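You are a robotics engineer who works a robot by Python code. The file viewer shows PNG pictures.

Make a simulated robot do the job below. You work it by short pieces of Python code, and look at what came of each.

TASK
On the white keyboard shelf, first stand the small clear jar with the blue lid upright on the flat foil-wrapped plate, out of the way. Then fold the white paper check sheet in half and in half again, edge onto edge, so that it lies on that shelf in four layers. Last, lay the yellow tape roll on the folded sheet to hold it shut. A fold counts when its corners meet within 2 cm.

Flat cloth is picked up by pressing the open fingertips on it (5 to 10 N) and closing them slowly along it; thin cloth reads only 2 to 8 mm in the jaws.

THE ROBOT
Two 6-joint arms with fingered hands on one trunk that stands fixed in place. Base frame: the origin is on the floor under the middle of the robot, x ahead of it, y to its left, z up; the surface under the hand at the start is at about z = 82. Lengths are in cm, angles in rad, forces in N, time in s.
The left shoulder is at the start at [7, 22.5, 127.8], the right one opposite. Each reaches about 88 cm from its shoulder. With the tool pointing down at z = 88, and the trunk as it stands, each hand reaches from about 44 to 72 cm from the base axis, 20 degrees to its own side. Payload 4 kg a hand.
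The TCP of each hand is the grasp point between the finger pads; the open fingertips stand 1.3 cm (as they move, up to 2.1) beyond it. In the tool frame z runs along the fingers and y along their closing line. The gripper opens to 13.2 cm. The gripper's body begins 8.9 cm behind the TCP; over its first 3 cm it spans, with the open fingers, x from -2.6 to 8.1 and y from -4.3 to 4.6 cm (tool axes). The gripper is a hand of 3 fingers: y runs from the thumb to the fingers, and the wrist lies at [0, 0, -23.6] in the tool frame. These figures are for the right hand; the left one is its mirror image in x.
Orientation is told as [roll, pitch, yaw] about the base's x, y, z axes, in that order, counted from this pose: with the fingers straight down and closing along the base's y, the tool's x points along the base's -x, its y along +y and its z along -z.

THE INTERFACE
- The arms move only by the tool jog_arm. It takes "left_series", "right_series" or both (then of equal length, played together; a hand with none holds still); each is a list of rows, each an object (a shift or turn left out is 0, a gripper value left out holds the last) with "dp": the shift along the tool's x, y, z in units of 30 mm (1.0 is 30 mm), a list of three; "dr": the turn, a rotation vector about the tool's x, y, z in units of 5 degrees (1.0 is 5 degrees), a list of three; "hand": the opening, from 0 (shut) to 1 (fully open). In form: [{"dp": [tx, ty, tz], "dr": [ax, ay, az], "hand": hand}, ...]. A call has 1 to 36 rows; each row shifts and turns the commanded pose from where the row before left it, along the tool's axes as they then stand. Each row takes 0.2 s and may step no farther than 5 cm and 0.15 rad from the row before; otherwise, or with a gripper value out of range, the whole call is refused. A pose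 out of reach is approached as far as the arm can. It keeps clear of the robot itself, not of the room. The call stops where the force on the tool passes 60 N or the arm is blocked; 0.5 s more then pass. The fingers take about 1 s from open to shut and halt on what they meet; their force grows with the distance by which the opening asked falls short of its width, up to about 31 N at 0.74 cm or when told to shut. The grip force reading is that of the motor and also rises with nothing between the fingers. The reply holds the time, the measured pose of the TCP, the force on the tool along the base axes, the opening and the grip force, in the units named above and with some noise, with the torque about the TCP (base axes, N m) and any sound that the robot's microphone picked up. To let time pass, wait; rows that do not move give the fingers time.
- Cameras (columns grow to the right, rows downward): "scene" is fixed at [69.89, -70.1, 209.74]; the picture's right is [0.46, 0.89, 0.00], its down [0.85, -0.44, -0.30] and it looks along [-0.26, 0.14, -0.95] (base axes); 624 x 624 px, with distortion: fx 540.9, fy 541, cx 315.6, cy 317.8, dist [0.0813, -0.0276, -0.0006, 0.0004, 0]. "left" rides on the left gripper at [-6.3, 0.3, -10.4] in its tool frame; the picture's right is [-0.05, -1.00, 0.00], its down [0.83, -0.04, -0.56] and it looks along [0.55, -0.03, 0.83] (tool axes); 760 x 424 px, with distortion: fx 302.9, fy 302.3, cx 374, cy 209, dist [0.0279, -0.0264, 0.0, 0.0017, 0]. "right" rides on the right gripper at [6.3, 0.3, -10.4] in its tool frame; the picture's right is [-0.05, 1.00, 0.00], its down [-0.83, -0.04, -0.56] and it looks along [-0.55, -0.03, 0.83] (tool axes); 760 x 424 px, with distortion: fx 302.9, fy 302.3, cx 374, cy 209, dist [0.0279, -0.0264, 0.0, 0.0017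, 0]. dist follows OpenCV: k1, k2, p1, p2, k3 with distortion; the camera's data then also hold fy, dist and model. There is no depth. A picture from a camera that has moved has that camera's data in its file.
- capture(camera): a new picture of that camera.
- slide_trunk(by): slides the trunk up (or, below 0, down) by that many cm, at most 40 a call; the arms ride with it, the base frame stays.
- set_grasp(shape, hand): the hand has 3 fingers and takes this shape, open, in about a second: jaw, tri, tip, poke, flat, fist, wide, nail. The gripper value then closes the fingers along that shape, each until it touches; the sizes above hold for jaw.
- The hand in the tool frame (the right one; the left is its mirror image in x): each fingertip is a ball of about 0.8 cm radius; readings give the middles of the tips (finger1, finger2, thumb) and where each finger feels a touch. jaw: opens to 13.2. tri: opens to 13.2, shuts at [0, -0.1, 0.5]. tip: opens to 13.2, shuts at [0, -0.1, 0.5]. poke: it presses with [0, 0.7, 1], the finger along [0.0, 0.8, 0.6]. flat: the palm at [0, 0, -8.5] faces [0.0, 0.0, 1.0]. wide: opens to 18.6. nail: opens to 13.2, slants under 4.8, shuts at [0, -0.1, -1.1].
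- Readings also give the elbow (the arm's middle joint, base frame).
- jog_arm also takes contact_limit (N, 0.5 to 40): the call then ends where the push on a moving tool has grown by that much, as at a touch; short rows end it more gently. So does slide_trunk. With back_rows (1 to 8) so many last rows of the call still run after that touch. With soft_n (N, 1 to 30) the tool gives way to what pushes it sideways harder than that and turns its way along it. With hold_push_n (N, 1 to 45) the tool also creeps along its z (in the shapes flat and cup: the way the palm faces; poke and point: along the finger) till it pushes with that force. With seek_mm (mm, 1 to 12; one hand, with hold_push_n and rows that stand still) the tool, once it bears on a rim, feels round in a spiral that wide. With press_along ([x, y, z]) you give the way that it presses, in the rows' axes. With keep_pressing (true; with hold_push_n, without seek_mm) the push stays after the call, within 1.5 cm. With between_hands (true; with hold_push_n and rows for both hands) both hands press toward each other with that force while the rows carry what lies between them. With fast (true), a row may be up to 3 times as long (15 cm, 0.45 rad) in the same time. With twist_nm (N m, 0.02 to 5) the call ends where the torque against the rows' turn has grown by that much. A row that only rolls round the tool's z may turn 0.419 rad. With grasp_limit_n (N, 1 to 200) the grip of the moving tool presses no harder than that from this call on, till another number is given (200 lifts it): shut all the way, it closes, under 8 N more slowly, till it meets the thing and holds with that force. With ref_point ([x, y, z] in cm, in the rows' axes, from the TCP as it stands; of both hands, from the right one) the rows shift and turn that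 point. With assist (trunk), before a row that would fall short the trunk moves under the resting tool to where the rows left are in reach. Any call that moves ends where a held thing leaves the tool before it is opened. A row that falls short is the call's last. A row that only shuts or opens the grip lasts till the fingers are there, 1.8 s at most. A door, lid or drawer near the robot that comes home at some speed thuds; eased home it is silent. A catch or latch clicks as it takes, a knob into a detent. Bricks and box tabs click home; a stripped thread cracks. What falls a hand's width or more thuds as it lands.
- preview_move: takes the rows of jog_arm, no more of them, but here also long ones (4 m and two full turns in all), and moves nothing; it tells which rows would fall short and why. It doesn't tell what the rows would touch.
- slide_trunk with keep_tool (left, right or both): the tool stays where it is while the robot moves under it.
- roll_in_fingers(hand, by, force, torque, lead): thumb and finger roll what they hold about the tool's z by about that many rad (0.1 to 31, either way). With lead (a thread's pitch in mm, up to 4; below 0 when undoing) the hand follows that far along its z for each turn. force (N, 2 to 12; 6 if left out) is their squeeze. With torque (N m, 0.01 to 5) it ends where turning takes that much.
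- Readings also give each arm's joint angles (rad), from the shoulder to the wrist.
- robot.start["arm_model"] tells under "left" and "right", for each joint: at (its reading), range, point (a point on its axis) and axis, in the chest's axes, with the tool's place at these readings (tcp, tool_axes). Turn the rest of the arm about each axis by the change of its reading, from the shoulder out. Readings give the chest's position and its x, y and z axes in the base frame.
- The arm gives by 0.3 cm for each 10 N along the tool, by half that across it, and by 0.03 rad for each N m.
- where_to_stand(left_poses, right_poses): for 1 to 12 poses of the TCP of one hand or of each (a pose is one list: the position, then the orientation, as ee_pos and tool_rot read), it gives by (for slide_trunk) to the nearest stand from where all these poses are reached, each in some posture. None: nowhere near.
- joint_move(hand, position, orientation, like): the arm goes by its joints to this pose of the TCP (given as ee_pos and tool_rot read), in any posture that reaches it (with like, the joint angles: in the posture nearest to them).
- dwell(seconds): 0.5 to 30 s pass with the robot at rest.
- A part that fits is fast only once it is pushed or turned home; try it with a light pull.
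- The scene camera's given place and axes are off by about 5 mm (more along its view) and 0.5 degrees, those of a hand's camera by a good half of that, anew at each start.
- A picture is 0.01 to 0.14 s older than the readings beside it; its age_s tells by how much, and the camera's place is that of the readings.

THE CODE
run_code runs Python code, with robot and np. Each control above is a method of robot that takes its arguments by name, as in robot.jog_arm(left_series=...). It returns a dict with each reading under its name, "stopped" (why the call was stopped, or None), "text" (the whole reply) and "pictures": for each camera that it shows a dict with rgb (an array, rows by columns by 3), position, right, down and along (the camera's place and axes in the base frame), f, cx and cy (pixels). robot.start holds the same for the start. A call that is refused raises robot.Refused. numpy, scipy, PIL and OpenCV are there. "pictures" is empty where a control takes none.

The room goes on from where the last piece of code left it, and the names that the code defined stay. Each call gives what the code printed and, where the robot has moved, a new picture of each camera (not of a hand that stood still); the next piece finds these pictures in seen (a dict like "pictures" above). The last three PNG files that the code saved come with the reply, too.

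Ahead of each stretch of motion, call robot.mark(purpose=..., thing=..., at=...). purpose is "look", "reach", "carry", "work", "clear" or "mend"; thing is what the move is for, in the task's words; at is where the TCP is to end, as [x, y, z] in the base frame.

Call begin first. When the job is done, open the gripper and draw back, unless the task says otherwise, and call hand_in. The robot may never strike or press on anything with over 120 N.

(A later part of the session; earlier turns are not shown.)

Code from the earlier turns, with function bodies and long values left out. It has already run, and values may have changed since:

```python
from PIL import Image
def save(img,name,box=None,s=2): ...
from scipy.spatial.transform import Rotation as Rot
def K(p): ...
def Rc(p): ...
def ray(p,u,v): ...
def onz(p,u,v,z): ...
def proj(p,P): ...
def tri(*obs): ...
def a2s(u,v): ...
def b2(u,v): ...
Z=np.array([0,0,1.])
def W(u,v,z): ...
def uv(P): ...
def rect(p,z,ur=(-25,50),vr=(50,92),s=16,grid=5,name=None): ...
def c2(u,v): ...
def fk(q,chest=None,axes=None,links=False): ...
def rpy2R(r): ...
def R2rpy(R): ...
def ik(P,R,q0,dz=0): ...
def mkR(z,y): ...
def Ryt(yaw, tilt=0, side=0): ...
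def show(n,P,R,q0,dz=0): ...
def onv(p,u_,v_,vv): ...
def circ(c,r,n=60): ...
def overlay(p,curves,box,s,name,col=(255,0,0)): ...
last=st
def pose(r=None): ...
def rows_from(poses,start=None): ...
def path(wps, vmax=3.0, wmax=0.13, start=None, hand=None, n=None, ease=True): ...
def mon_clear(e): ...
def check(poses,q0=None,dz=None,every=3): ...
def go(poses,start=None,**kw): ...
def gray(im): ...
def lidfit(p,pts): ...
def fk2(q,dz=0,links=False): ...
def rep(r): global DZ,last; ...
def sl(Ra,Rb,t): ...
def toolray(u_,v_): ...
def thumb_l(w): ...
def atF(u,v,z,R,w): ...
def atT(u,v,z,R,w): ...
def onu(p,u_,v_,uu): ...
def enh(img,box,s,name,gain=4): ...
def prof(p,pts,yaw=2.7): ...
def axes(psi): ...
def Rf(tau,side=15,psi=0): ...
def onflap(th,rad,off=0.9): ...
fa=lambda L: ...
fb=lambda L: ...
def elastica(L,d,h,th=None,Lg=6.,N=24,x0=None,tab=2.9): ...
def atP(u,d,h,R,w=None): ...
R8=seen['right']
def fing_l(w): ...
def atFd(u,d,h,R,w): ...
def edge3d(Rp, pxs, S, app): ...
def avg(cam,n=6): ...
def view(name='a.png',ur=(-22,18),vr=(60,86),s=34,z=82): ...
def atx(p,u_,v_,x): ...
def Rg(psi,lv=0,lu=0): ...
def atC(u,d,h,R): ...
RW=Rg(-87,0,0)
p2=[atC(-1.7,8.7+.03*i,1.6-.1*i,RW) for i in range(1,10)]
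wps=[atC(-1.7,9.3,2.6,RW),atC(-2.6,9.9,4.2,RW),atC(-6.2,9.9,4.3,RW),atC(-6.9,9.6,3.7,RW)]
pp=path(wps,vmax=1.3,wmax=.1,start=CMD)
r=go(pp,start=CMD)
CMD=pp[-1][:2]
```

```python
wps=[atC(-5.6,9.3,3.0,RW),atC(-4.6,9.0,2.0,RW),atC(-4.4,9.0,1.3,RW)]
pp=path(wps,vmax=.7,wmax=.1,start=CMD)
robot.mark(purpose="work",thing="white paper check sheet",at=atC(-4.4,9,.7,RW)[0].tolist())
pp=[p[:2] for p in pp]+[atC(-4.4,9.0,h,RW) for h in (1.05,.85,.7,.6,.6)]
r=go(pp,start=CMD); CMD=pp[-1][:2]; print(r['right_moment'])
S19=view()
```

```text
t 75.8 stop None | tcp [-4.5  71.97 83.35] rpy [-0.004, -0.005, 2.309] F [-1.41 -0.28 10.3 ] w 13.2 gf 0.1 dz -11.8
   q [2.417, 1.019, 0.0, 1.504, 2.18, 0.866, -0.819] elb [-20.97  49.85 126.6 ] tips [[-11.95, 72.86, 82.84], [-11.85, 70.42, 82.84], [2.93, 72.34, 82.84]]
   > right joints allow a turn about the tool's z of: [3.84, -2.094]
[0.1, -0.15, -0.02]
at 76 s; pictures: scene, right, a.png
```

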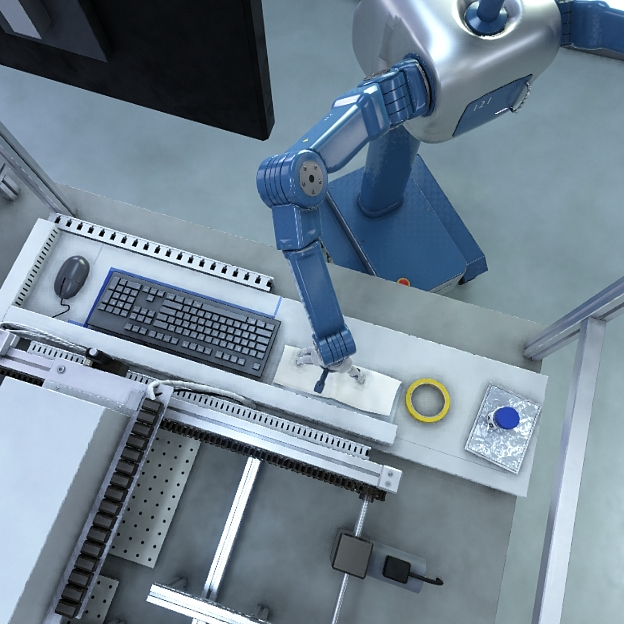

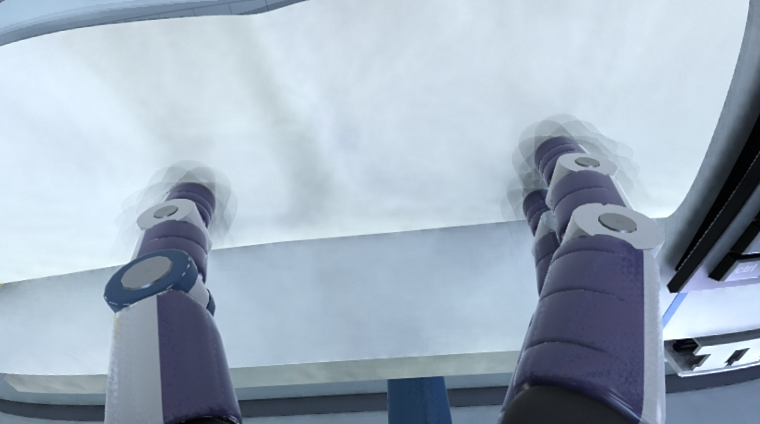

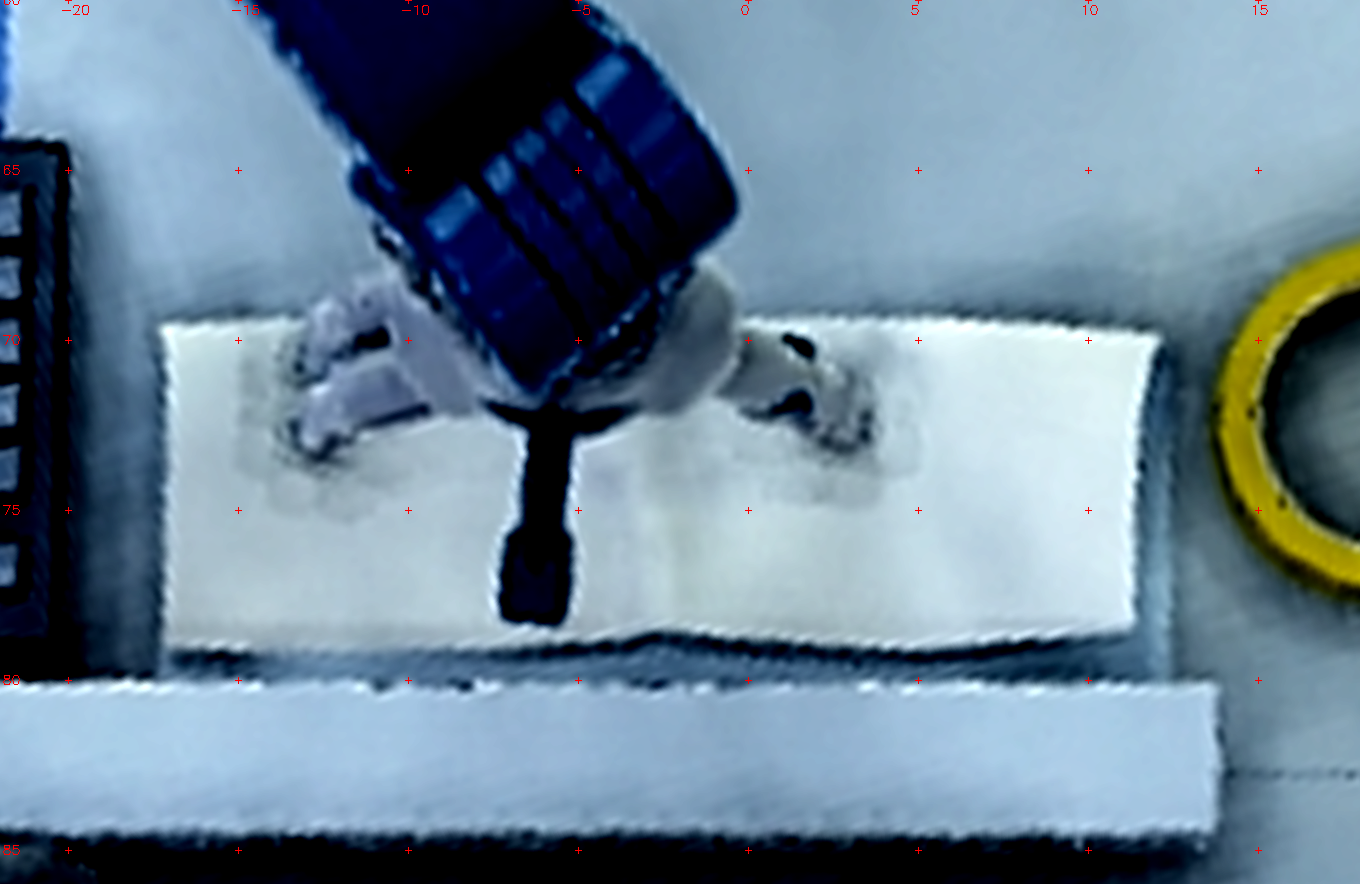

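```python
def thumb_l(w): return np.array([0,-(w/2+.92),.44])
def fing_l(w): return np.array([0,(w/2+.80),.50])
def stroke(fixed,Pfix,ws,gaps,R0_,depth=0.):
    # fixed 'T' or 'F' stays at Pfix; the other digit rides gap cm higher
    out=[]
    for w,g in zip(ws,gaps):
        span=w+1.72; a=np.arctan2(g,span)*(1 if fixed=='T' else -1)
        R=R0_@Rot.from_rotvec([-a,0,0]).as_matrix()
        l=thumb_l(w) if fixed=='T' else fing_l(w)
        out.append((Pfix-R@l,R,w/13.2))
    return out
def ramp(a,b,step):
    n=max(2,int(np.ceil(abs(b-a)/step))+1);w=np.ones(n);w[0]=w[-1]=.5
    return list(a+(b-a)*np.cumsum(w)/w.sum())
Pf=CMD[0]+RW@fing_l(13.2)+Z*0.08
ws=[13.2,13.2]+ramp(13.2,9.5,.9)+[9.5]
s1=stroke('F',Pf,ws,[.15,.32]+[.32]*(len(ws)-3)+[.1],RW)
Pt=s1[-1][0]+s1[-1][1]@thumb_l(9.5);Pt[2]=Pf[2]
ws=[9.5,9.5]+ramp(9.5,13.2,.9)+[13.2,13.2,13.2]
s2=stroke('T',Pt,ws,[.1,.32]+[.32]*(len(ws)-5)+[.2,0,0],RW)
for p in s1+s2: print(uv(p[0]+p[1]@fing_l(p[2]*13.2)),uv(p[0]+p[1]@thumb_l(p[2]*13.2)))
check(s1+s2,None,None,6)
```

```text
[-11.79  71.51  82.73] [ 3.11 72.29 82.94]
[-11.79  71.51  82.73] [ 3.1  72.29 83.11]
[-11.79  71.51  82.73] [ 2.74 72.27 83.11]
[-11.79  71.51  82.73] [ 2.   72.24 83.11]
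[-11.79  71.51  82.73] [ 1.26 72.2  83.11]
[-11.79  71.51  82.73] [ 0.52 72.16 83.11]
[-11.79  71.51  82.73] [-0.22 72.12 83.11]
[-11.79  71.51  82.73] [-0.59 72.1  83.11]
[-11.79  71.51  82.73] [-0.59 72.1  82.89]
[-11.79  71.51  82.77] [-0.59 72.1  82.73]
[-11.79  71.51  82.99] [-0.59 72.1  82.73]
[-12.16  71.49  82.99] [-0.59 72.1  82.73]
[-12.9   71.45  82.99] [-0.59 72.1  82.73]
[-13.64  71.42  82.99] [-0.59 72.1  82.73]
[-14.37  71.38  82.99] [-0.59 72.1  82.73]
[-15.11  71.34  82.99] [-0.59 72.1  82.73]
[-15.48  71.32  82.99] [-0.59 72.1  82.73]
[-15.49  71.32  82.87] [-0.59 72.1  82.73]
[-15.49  71.32  82.67] [-0.59 72.1  82.73]
[-15.49  71.32  82.67] [-0.59 72.1  82.73]
0 [-4.41 71.9  83.3 ] e0.00 [ 2.43  1.03  1.52  2.16  0.86 -0.8 ] elb [-20.  51. 126.] wr [ -5.  72. 107.] mon 10.3
6 [-6.08 71.81 83.39] e0.00 [ 2.51  1.13  1.53  2.06  0.91 -0.79] elb [-23.  51. 125.] wr [ -7.  72. 107.] mon 10.9
12 [-6.79 71.77 83.33] e0.00 [ 2.48  1.1   1.53  2.04  0.93 -0.76] elb [-22.  51. 125.] wr [ -6.  72. 107.] mon 10.6
18 [-8.1  71.71 83.17] e0.00 [ 2.56  1.21  1.54  1.95  0.98 -0.77] elb [-24.  50. 124.] wr [ -8.  72. 107.] mon 12.2
19 [-8.1  71.71 83.17] e0.00 [ 2.56  1.21  1.54  1.95  0.98 -0.77] elb [-24.  50. 124.] wr [ -8.  72. 107.] mon 12.2
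rows 20 max err 0.00 max joint step 0.03 monitor 10.3
at 76 s; pictures: none, as the robot has not moved
```

```python
robot.mark(purpose="work",thing="white paper check sheet",at=s2[-1][0].tolist())
r=go(s1+s2,start=CMD); CMD=s2[-1][:2]; print(r['right_moment'])
S20=view()
```

```text
t 80.1 stop None | tcp [-8.12 71.76 83.31] rpy [-0.004, -0.005, 2.309] F [ 1.91 -1.77  7.4 ] w 13.2 gf 0.0 dz -11.7
   q [2.557, 1.208, 0.0, 1.529, 1.97, 0.986, -0.791] elb [-26.22  48.39 123.71] tips [[-15.57, 72.65, 82.8], [-15.6, 70.22, 82.69], [-0.65, 72.21, 82.92]]
   > right joints allow a turn about the tool's z of: [3.84, -2.094]
[0.12, -0.16, -0.02]
at 80 s; pictures: scene, right, a.png
```

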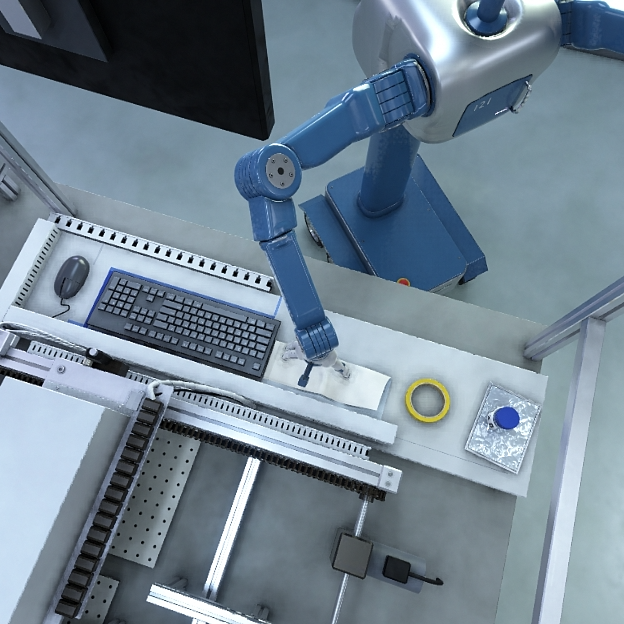

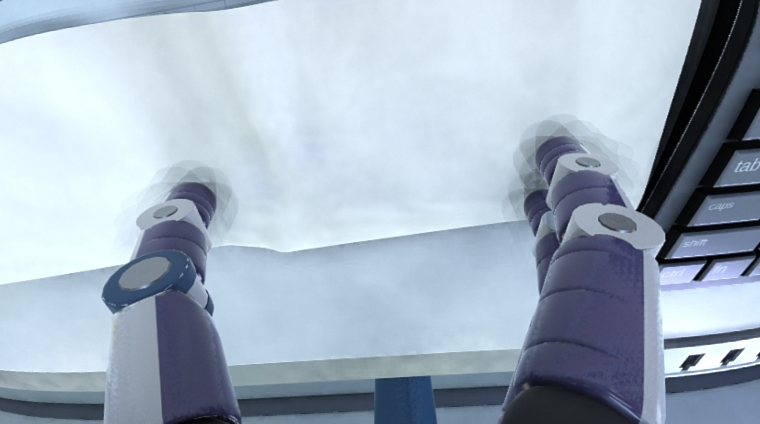

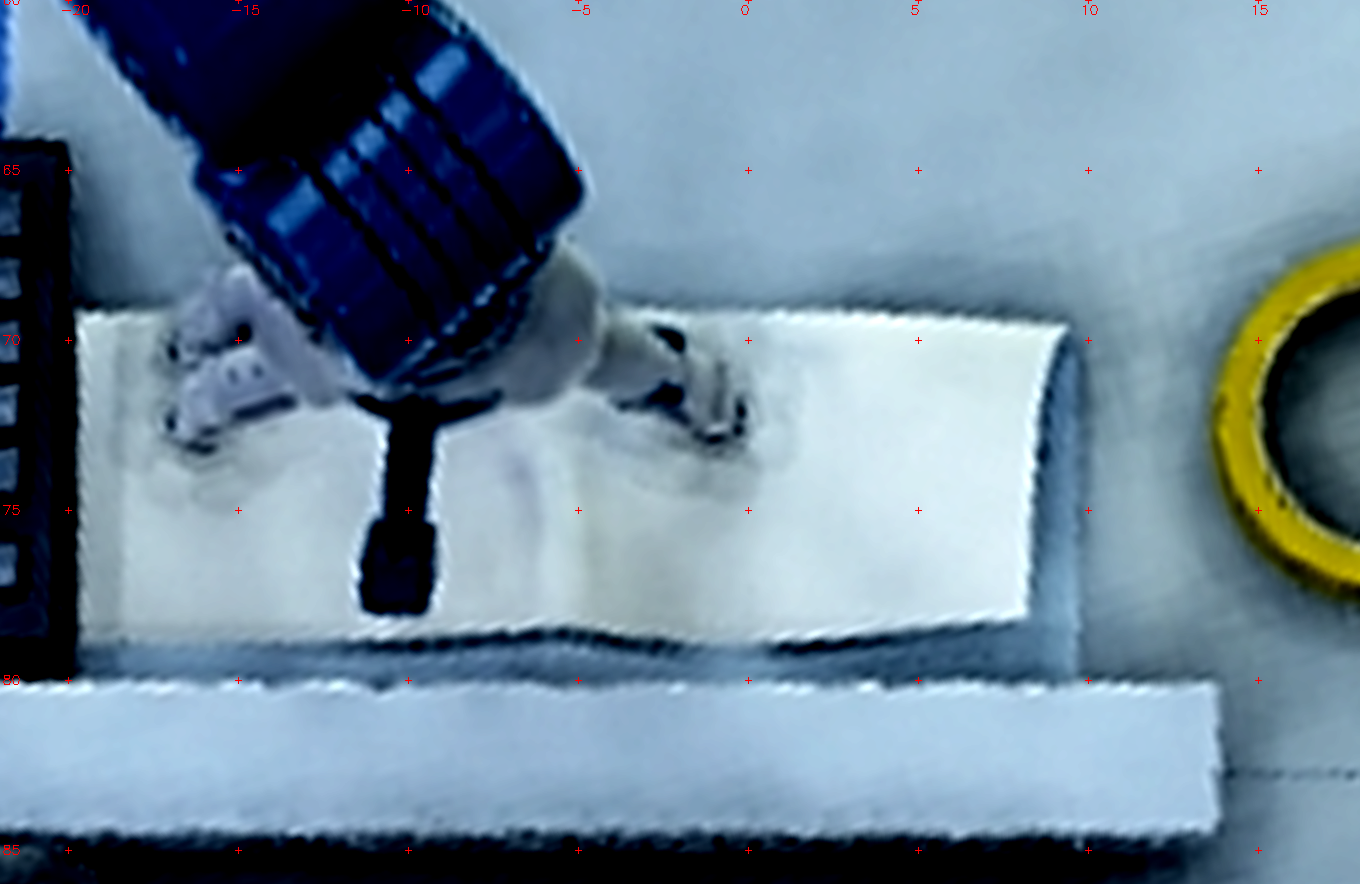

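```python
Pt=CMD[0]+RW@thumb_l(13.2); Pt[2]=82.70
ws=[13.2,13.2]+ramp(13.2,4.2,1.3)+[4.2,4.2,4.2]
s1=stroke('T',Pt,ws,[.5,.95]+[.95]*(len(ws)-5)+[.45,0.05,0.05],RW)
Pf=s1[-1][0]+s1[-1][1]@fing_l(4.2);Pf[2]=82.68
ws=[4.2,4.2]+ramp(4.2,8.6,1.2)+[8.6,8.6,8.6]
s2=stroke('F',Pf,ws,[.4,.8]+[.85]*(len(ws)-5)+[.35,-.05,-.05],RW)
robot.mark(purpose="work",thing="white paper check sheet",at=s2[-1][0].tolist())
check(s1+s2,None,None,0)
r=go(s1,start=CMD); CMD=s1[-1][:2]; print(r['right_moment'])
r=go(s2,start=CMD); CMD=s2[-1][:2]; print(r['right_moment'])
S21=view()
```

```text
rows 23 max err 0.00 max joint step 0.08 monitor 10.1
t 83.2 stop None | tcp [-3.84 71.98 83.45] rpy [0.006, 0.0, 2.311] F [-0.64 -1.06  9.3 ] w 7.71 gf 8.1 dz -11.7
   q [2.402, 0.986, 0.0, 1.506, 2.201, 0.852, -0.81] elb [-19.91  49.94 126.92] tips [[-8.3, 72.95, 83.0], [-8.35, 70.6, 83.01], [0.57, 72.2, 83.0]]
   > right joints allow a turn about the tool's z of: [3.84, -2.094]
[-0.03, 0.08, -0.06]
t 86.0 stop None | tcp [-1.44 72.11 83.43] rpy [0.004, 0.002, 2.312] F [-0.42  0.    8.3 ] w 8.58 gf 7.4 dz -11.7
   q [2.342, 0.892, 0.0, 1.485, 2.311, 0.812, -0.831] elb [-17.2   50.62 127.85] tips [[-6.59, 73.07, 82.93], [-6.45, 70.69, 82.96], [2.67, 72.25, 83.0]]
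   > right joints allow a turn about the tool's z of: [3.84, -2.094]
[-0.03, 0.09, 0.02]
at 86 s; pictures: scene, right, a.png
```

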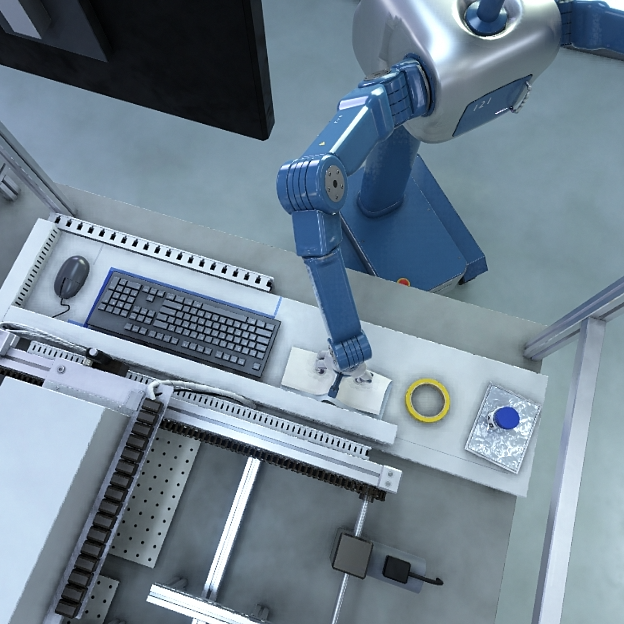

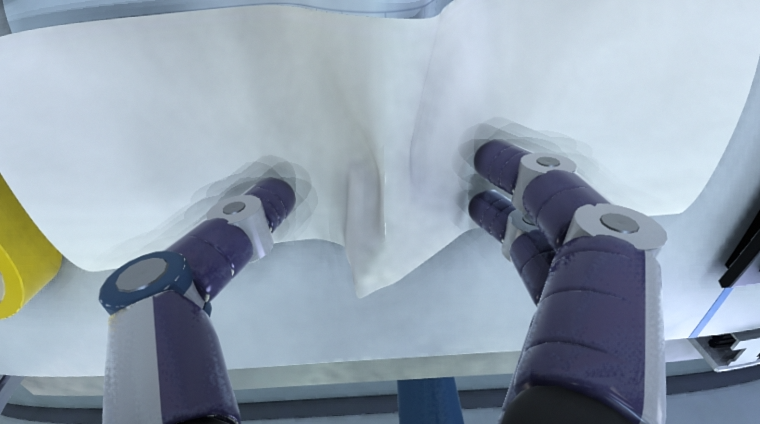

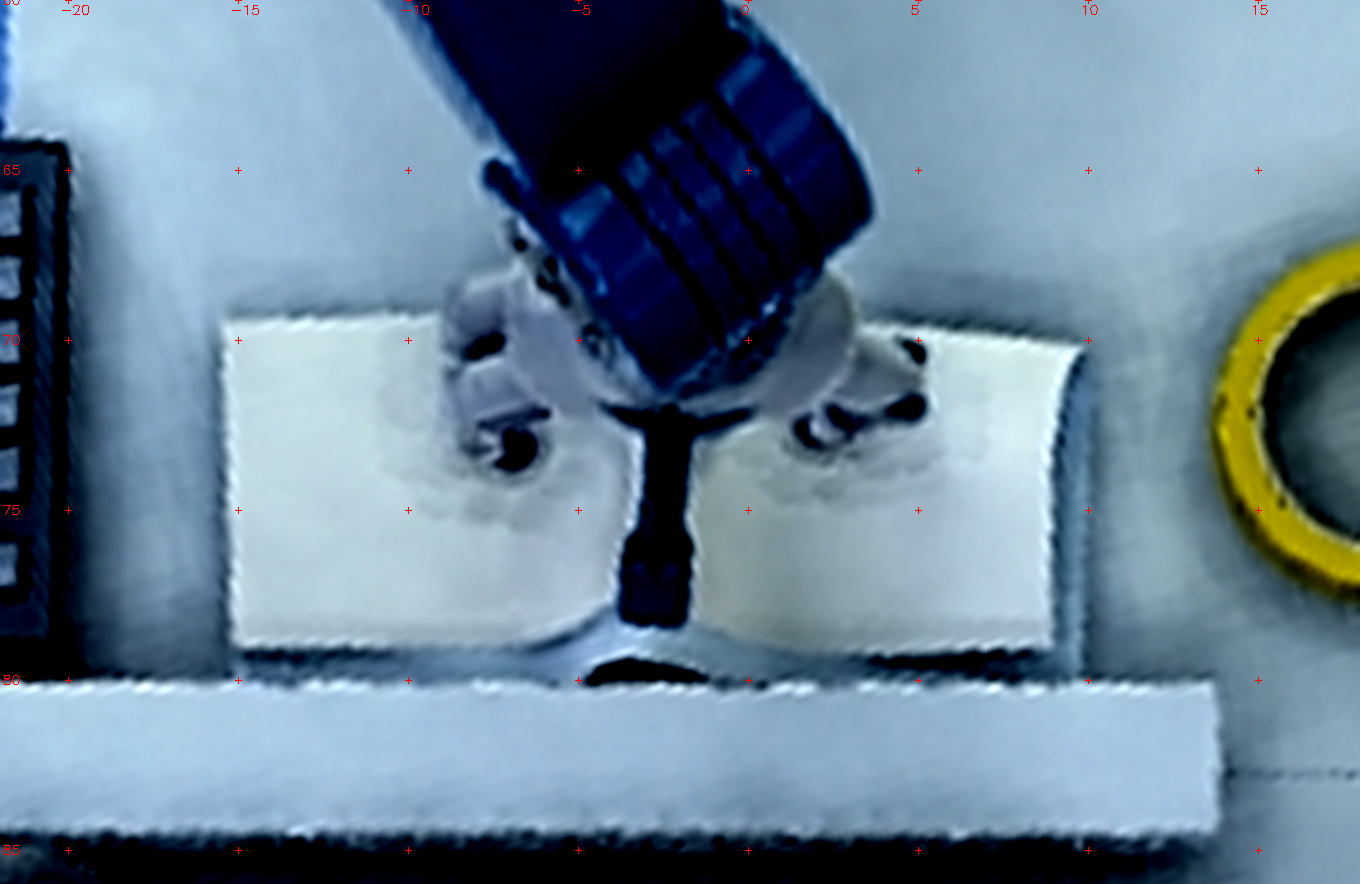

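```python
R21=seen['right']
pts=[(80,268),(130,255),(280,240),(315,239),(340,243),(350,270),(361,297),(390,282),(425,260),(450,243),(470,231),(680,213)]
print(np.array([onv(R21,*q,69.6) for q in pts]).round(1)[:,[0,2]].tolist())
im=np.clip((R21['rgb'].astype(float)-110)*2.2,0,255).astype(np.uint8);save(im,'a.png',None,2)
print(last['right_fingertips'])
```

```text
[[12.6, 83.5], [10.6, 82.8], [3.3, 82.6], [1.6, 82.7], [0.4, 83.2], [-0.2, 84.9], [-0.7, 86.4], [-1.8, 85.7], [-3.3, 84.7], [-4.5, 83.7], [-5.5, 83.0], [-14.7, 82.9]]
[[1.18, 5.1, 0.52], [-1.2, 5.06, 0.49], [-0.04, -4.12, 0.41]]
at 86 s; pictures: a.png
```

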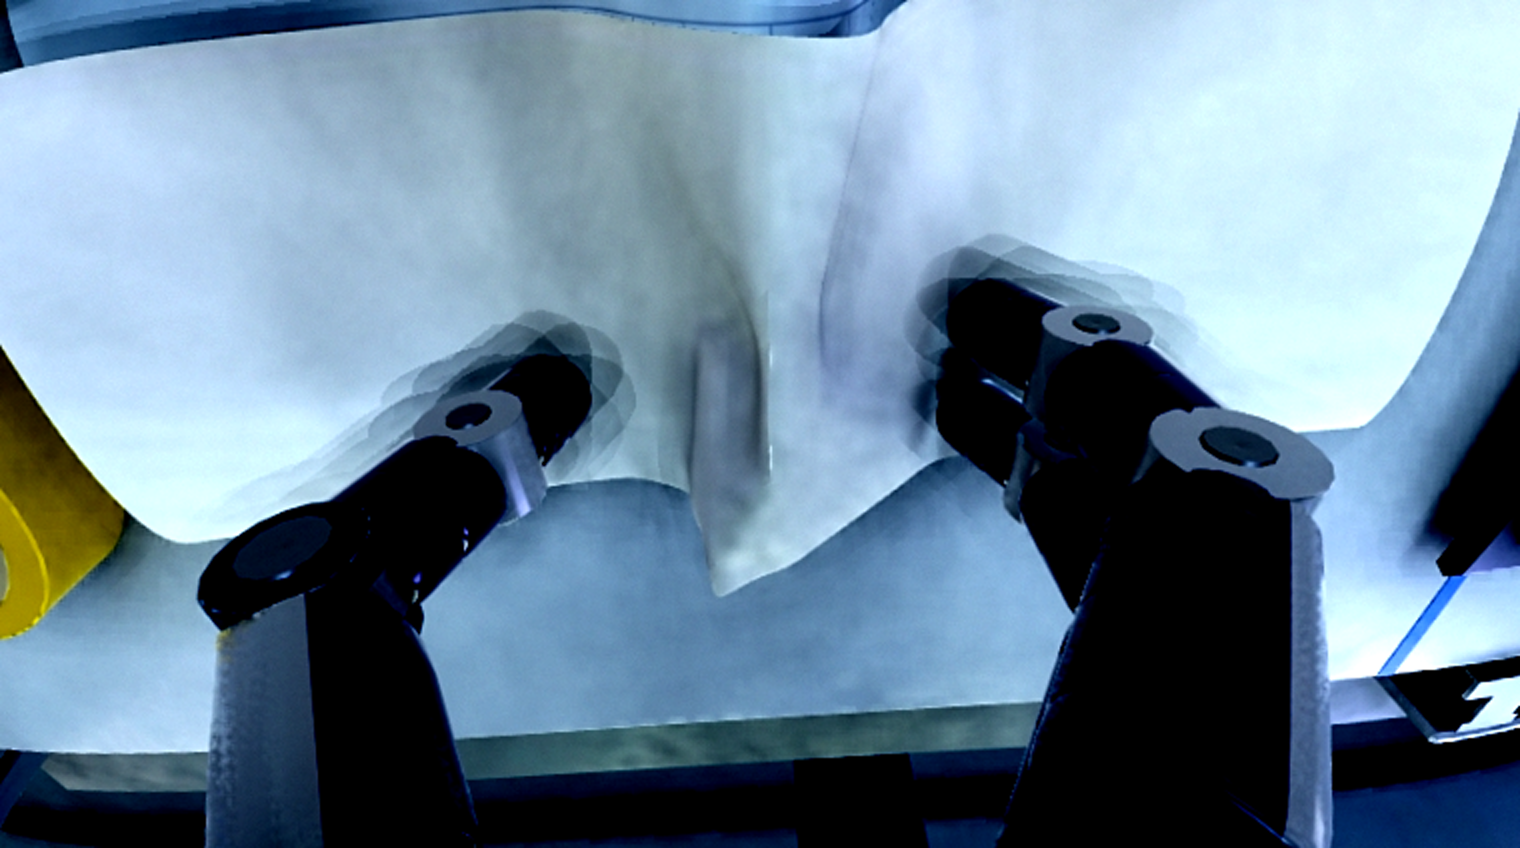

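```python
robot.mark(purpose="mend",thing="white paper check sheet",at=CMD[0].tolist())
Pm=CMD[0]+Z*0.08
pp=[(Pm,RW,w/13.2) for w in [9.0,9.5,10.0,10.5,11.0,11.4,11.8,12.1,12.2,12.2]]
r=go(pp,start=CMD,grasp_limit_n=200); CMD=pp[-1][:2]; print(r['right_moment'],r['right_fingertips'])
S22=view()
```

```text
t 89.9 stop None | tcp [-1.63 72.09 83.33] rpy [0.003, 0.002, 2.308] F [ 0.92 -0.07  5.1 ] w 12.25 gf 0.1 dz -11.7
   q [2.344, 0.897, 0.0, 1.489, 2.306, 0.81, -0.822] elb [-17.24  50.43 127.96] tips [[-8.62, 73.02, 82.71], [-8.53, 70.57, 82.87], [5.47, 72.41, 83.06]]
   > right_mean force: [0.41, 0.15, 5.14]
   > right joints allow a turn about the tool's z of: [3.84, -2.094]
[-0.14, 0.16, -0.01] [[1.26, 6.93, 0.64], [-1.19, 6.96, 0.48], [-0.02, -7.11, 0.25]]
at 90 s; pictures: scene, right, a.png
```

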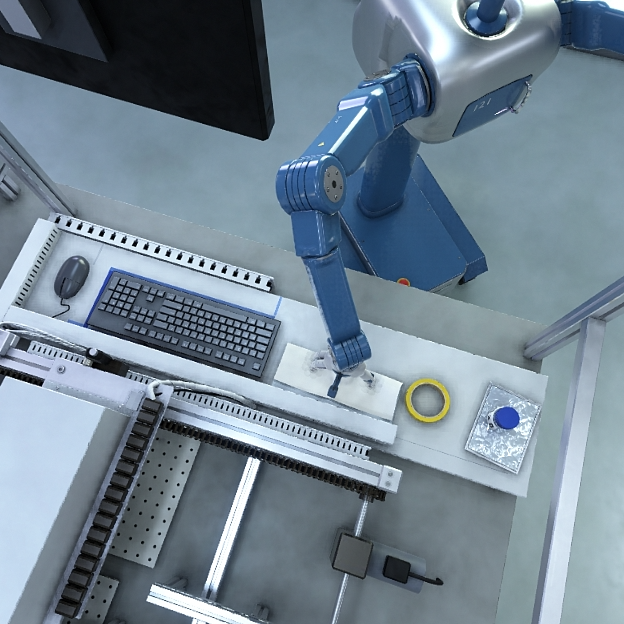

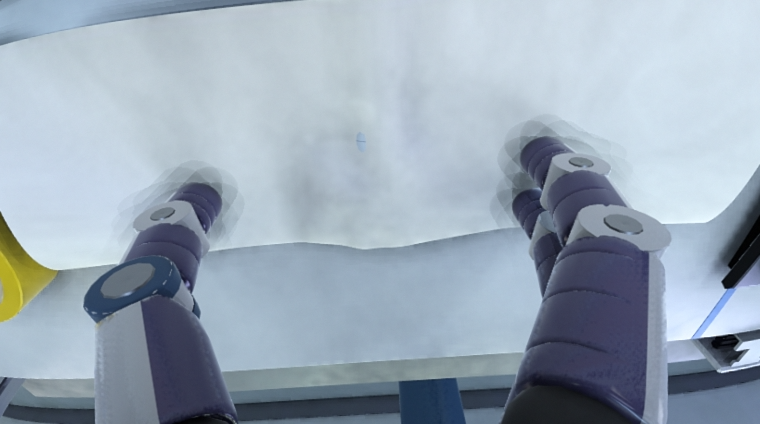

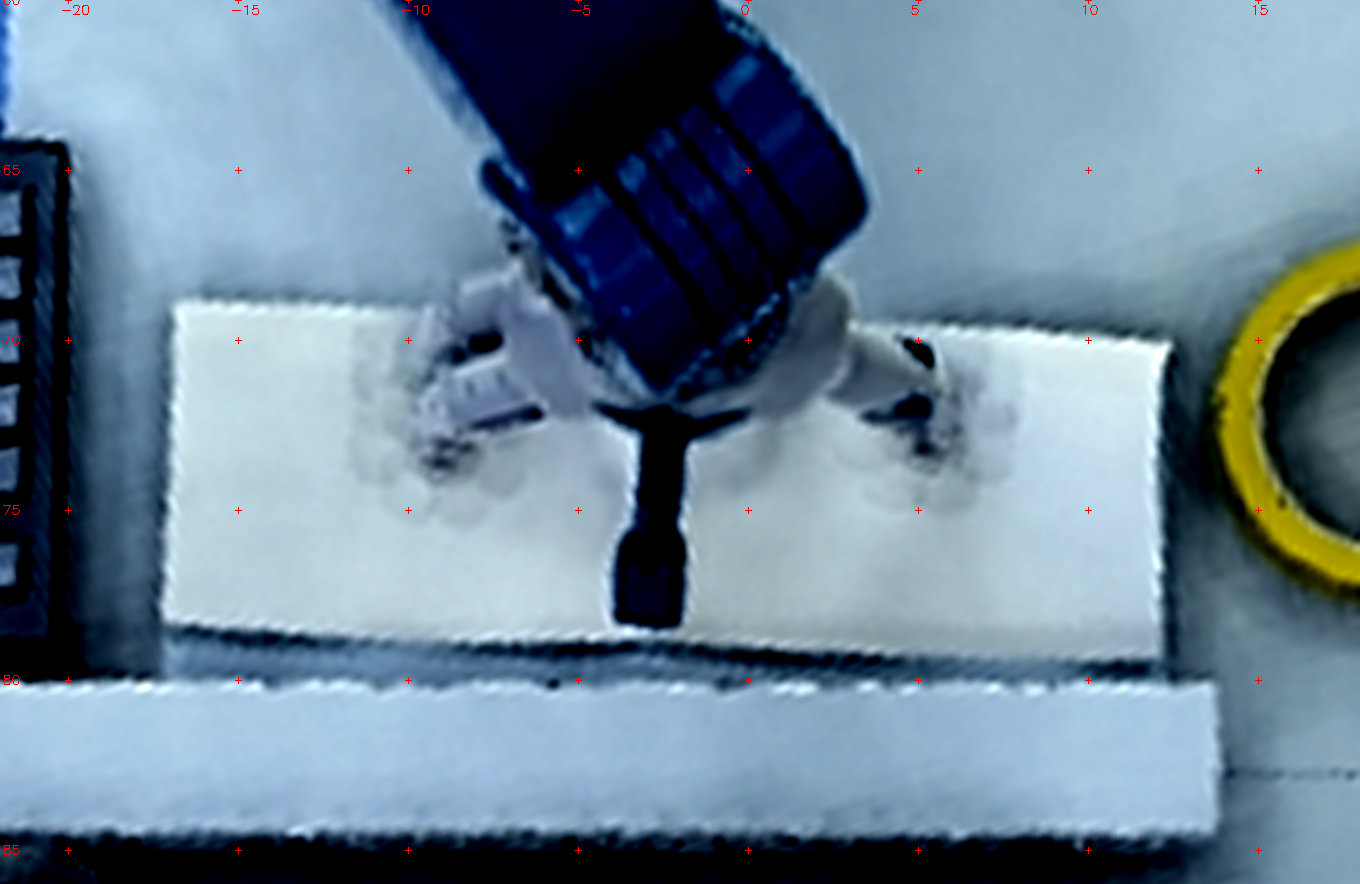

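```python
wps=[atC(u,d,h,RW) for u,d,h in [(-1.45,9.4,2.4),(-1.45,10.6,3.8),(-1.2,12.3,4.7),(2,12.9,4.9),(4.9,12.4,4.6)]]
pp=path(wps,vmax=1.2,wmax=.1,start=CMD,hand=(12.2/13.2,10.5/13.2,.55,.9))
check(pp,None,None,0)
robot.mark(purpose="work",thing="white paper check sheet",at=atC(4.9,9,.7,RW)[0].tolist())
r=go(pp,start=CMD); CMD=pp[-1][:2]
S23=view()
```

```text
rows 12 max err 0.00 max joint step 0.07 monitor 7.7
t 92.8 stop None | tcp [ 4.65 68.65 87.02] rpy [0.0, -0.006, 2.311] F [ 0.57 -0.42 -0.3 ] w 10.58 gf 0.0 dz -11.9
   q [2.419, 0.738, 0.0, 1.614, 2.382, 0.799, -0.703] elb [-13.51  48.87 132.18] tips [[-1.4, 69.55, 86.44], [-1.29, 67.15, 86.41], [10.72, 68.92, 86.63]]
   > right joints allow a turn about the tool's z of: [3.665, -2.094]
at 93 s; pictures: scene, right, a.png
```

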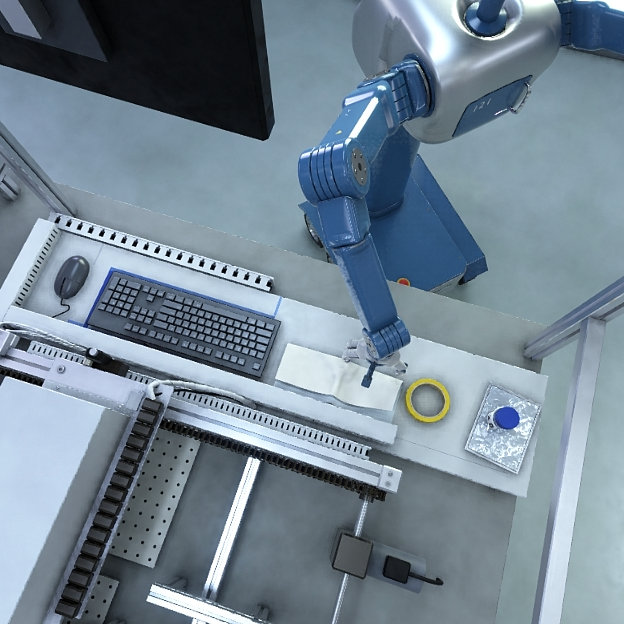

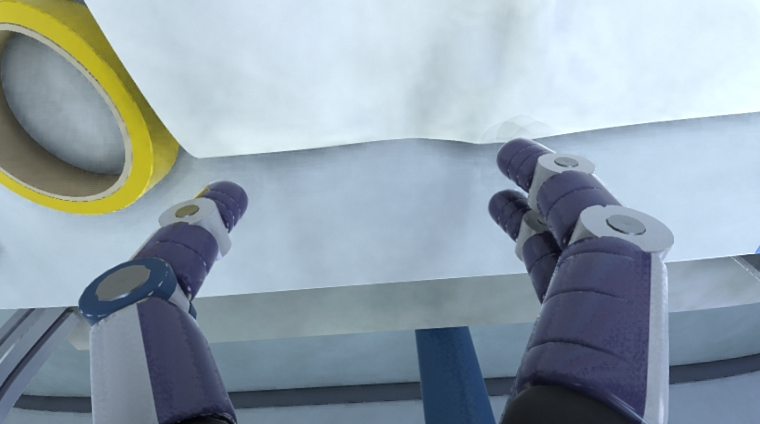

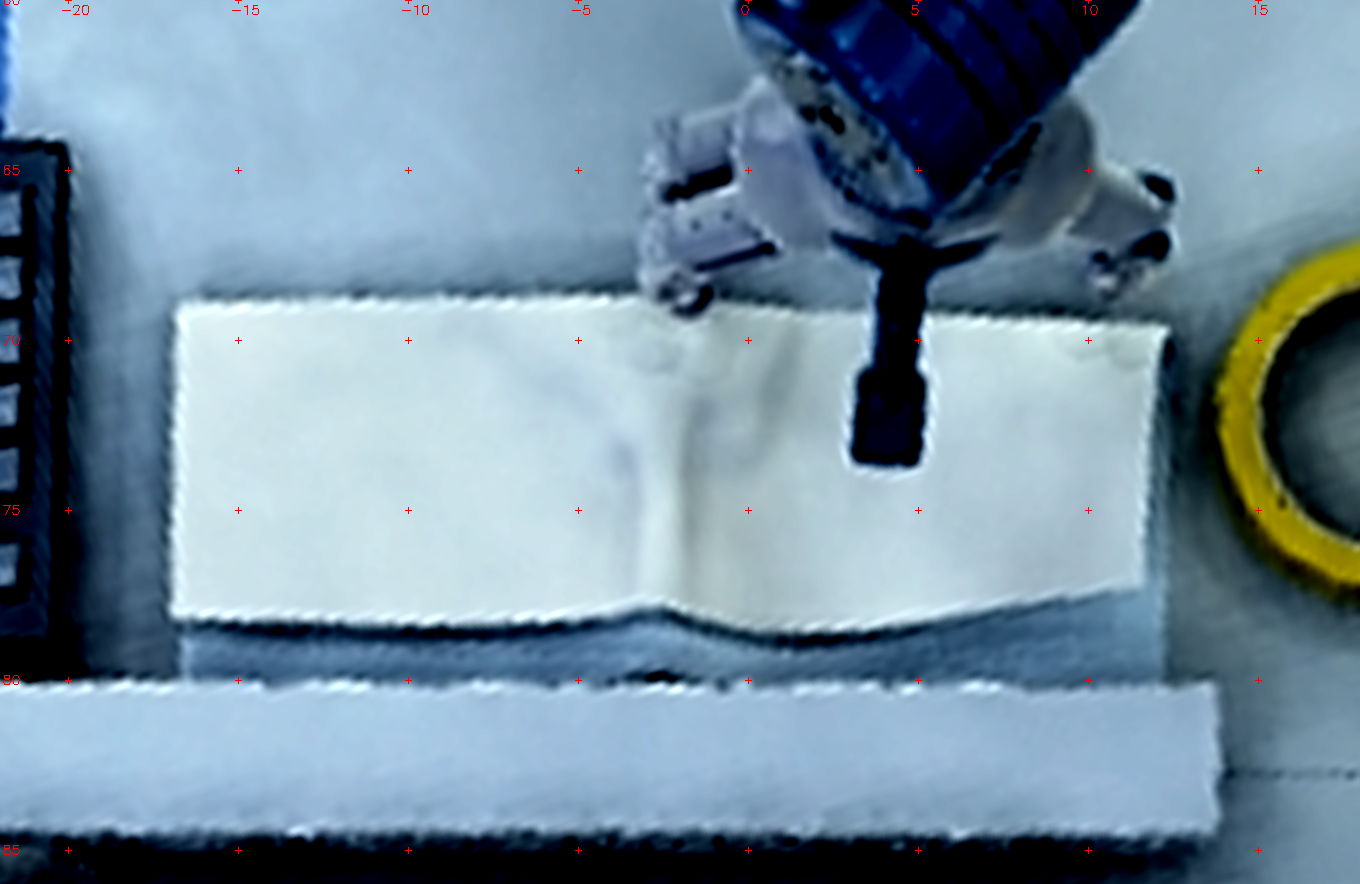

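```python
wps=[atC(u,d,h,RW) for u,d,h in [(4.9,10.5,3.4),(4.9,9.75,2.0),(4.9,9.6,1.2)]]
pp=[p[:2] for p in path(wps,vmax=1.0,wmax=.1,start=CMD)]+[atC(4.9,9.6,h,RW) for h in (1.0,.8,.65,.58,.58)]
r=go(pp,start=CMD); CMD=pp[-1][:2]; print(r['right_moment'])
S24=view()
```

```text
t 95.5 stop None | tcp [ 4.82 71.31 83.31] rpy [0.004, -0.002, 2.309] F [-0.21 -0.64  6.5 ] w 10.55 gf 0.0 dz -11.9
   q [2.241, 0.684, 0.0, 1.452, 2.545, 0.75, -0.852] elb [-10.2   50.52 129.23] tips [[-1.38, 72.17, 82.79], [-1.23, 69.87, 82.82], [10.89, 71.59, 82.9]]
   > right joints allow a turn about the tool's z of: [3.84, -2.094]
[-0.17, 0.19, -0.02]
at 95 s; pictures: scene, right, a.png
```

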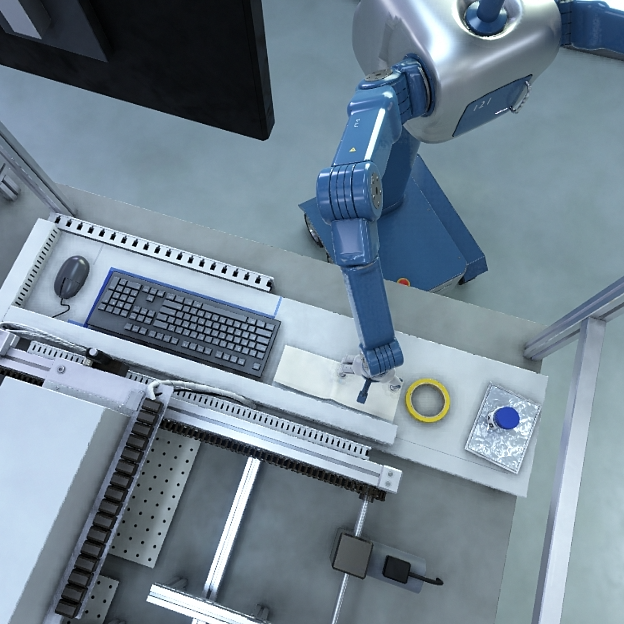

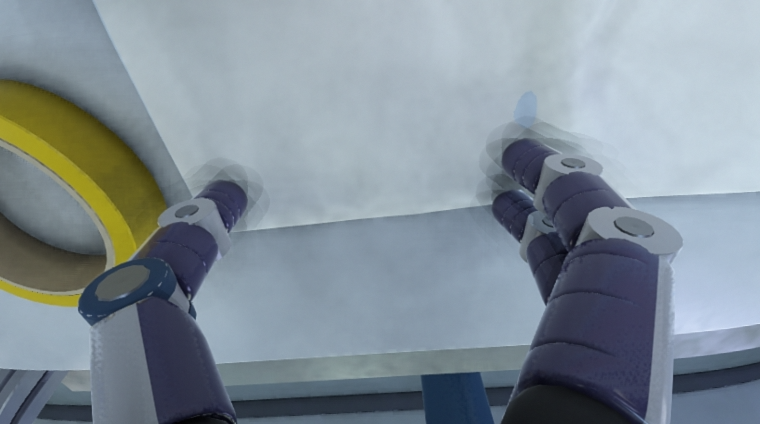

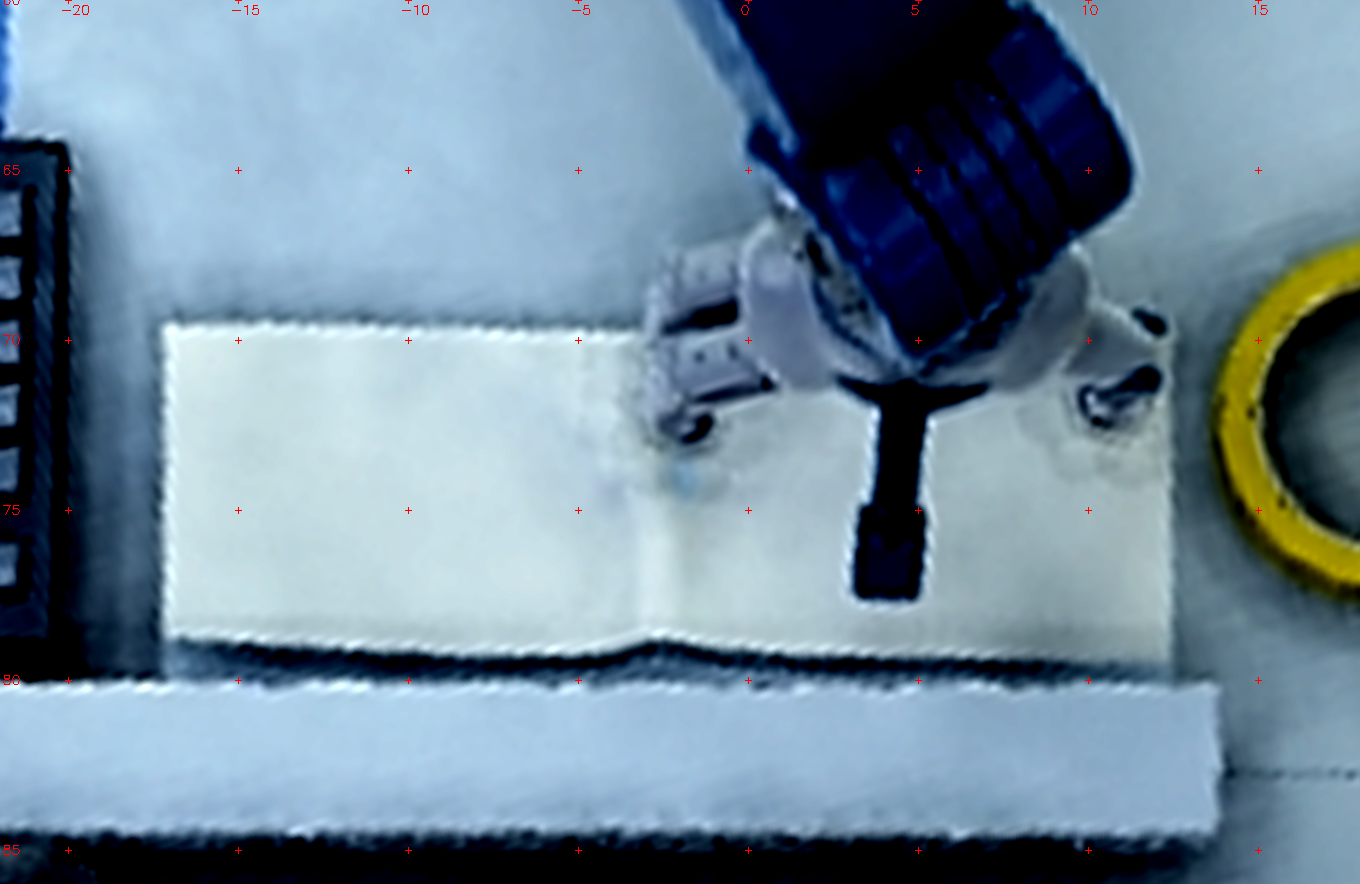

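```python
enh(R21['rgb'],(260,0,520,310),5,'a.png',10)
enh(R8['rgb'],(290,90,420,330),6,'b.png',8)
R24=avg('right',4)
im=rect(R24,82.25,ur=(-12,16),vr=(66,82),s=50,grid=2);Image.fromarray(np.clip((im.astype(float)-100)*1.9,0,255).astype(np.uint8)).save('c.png')
```

```text
at 95 s; pictures: a.png, b.png, c.png
```

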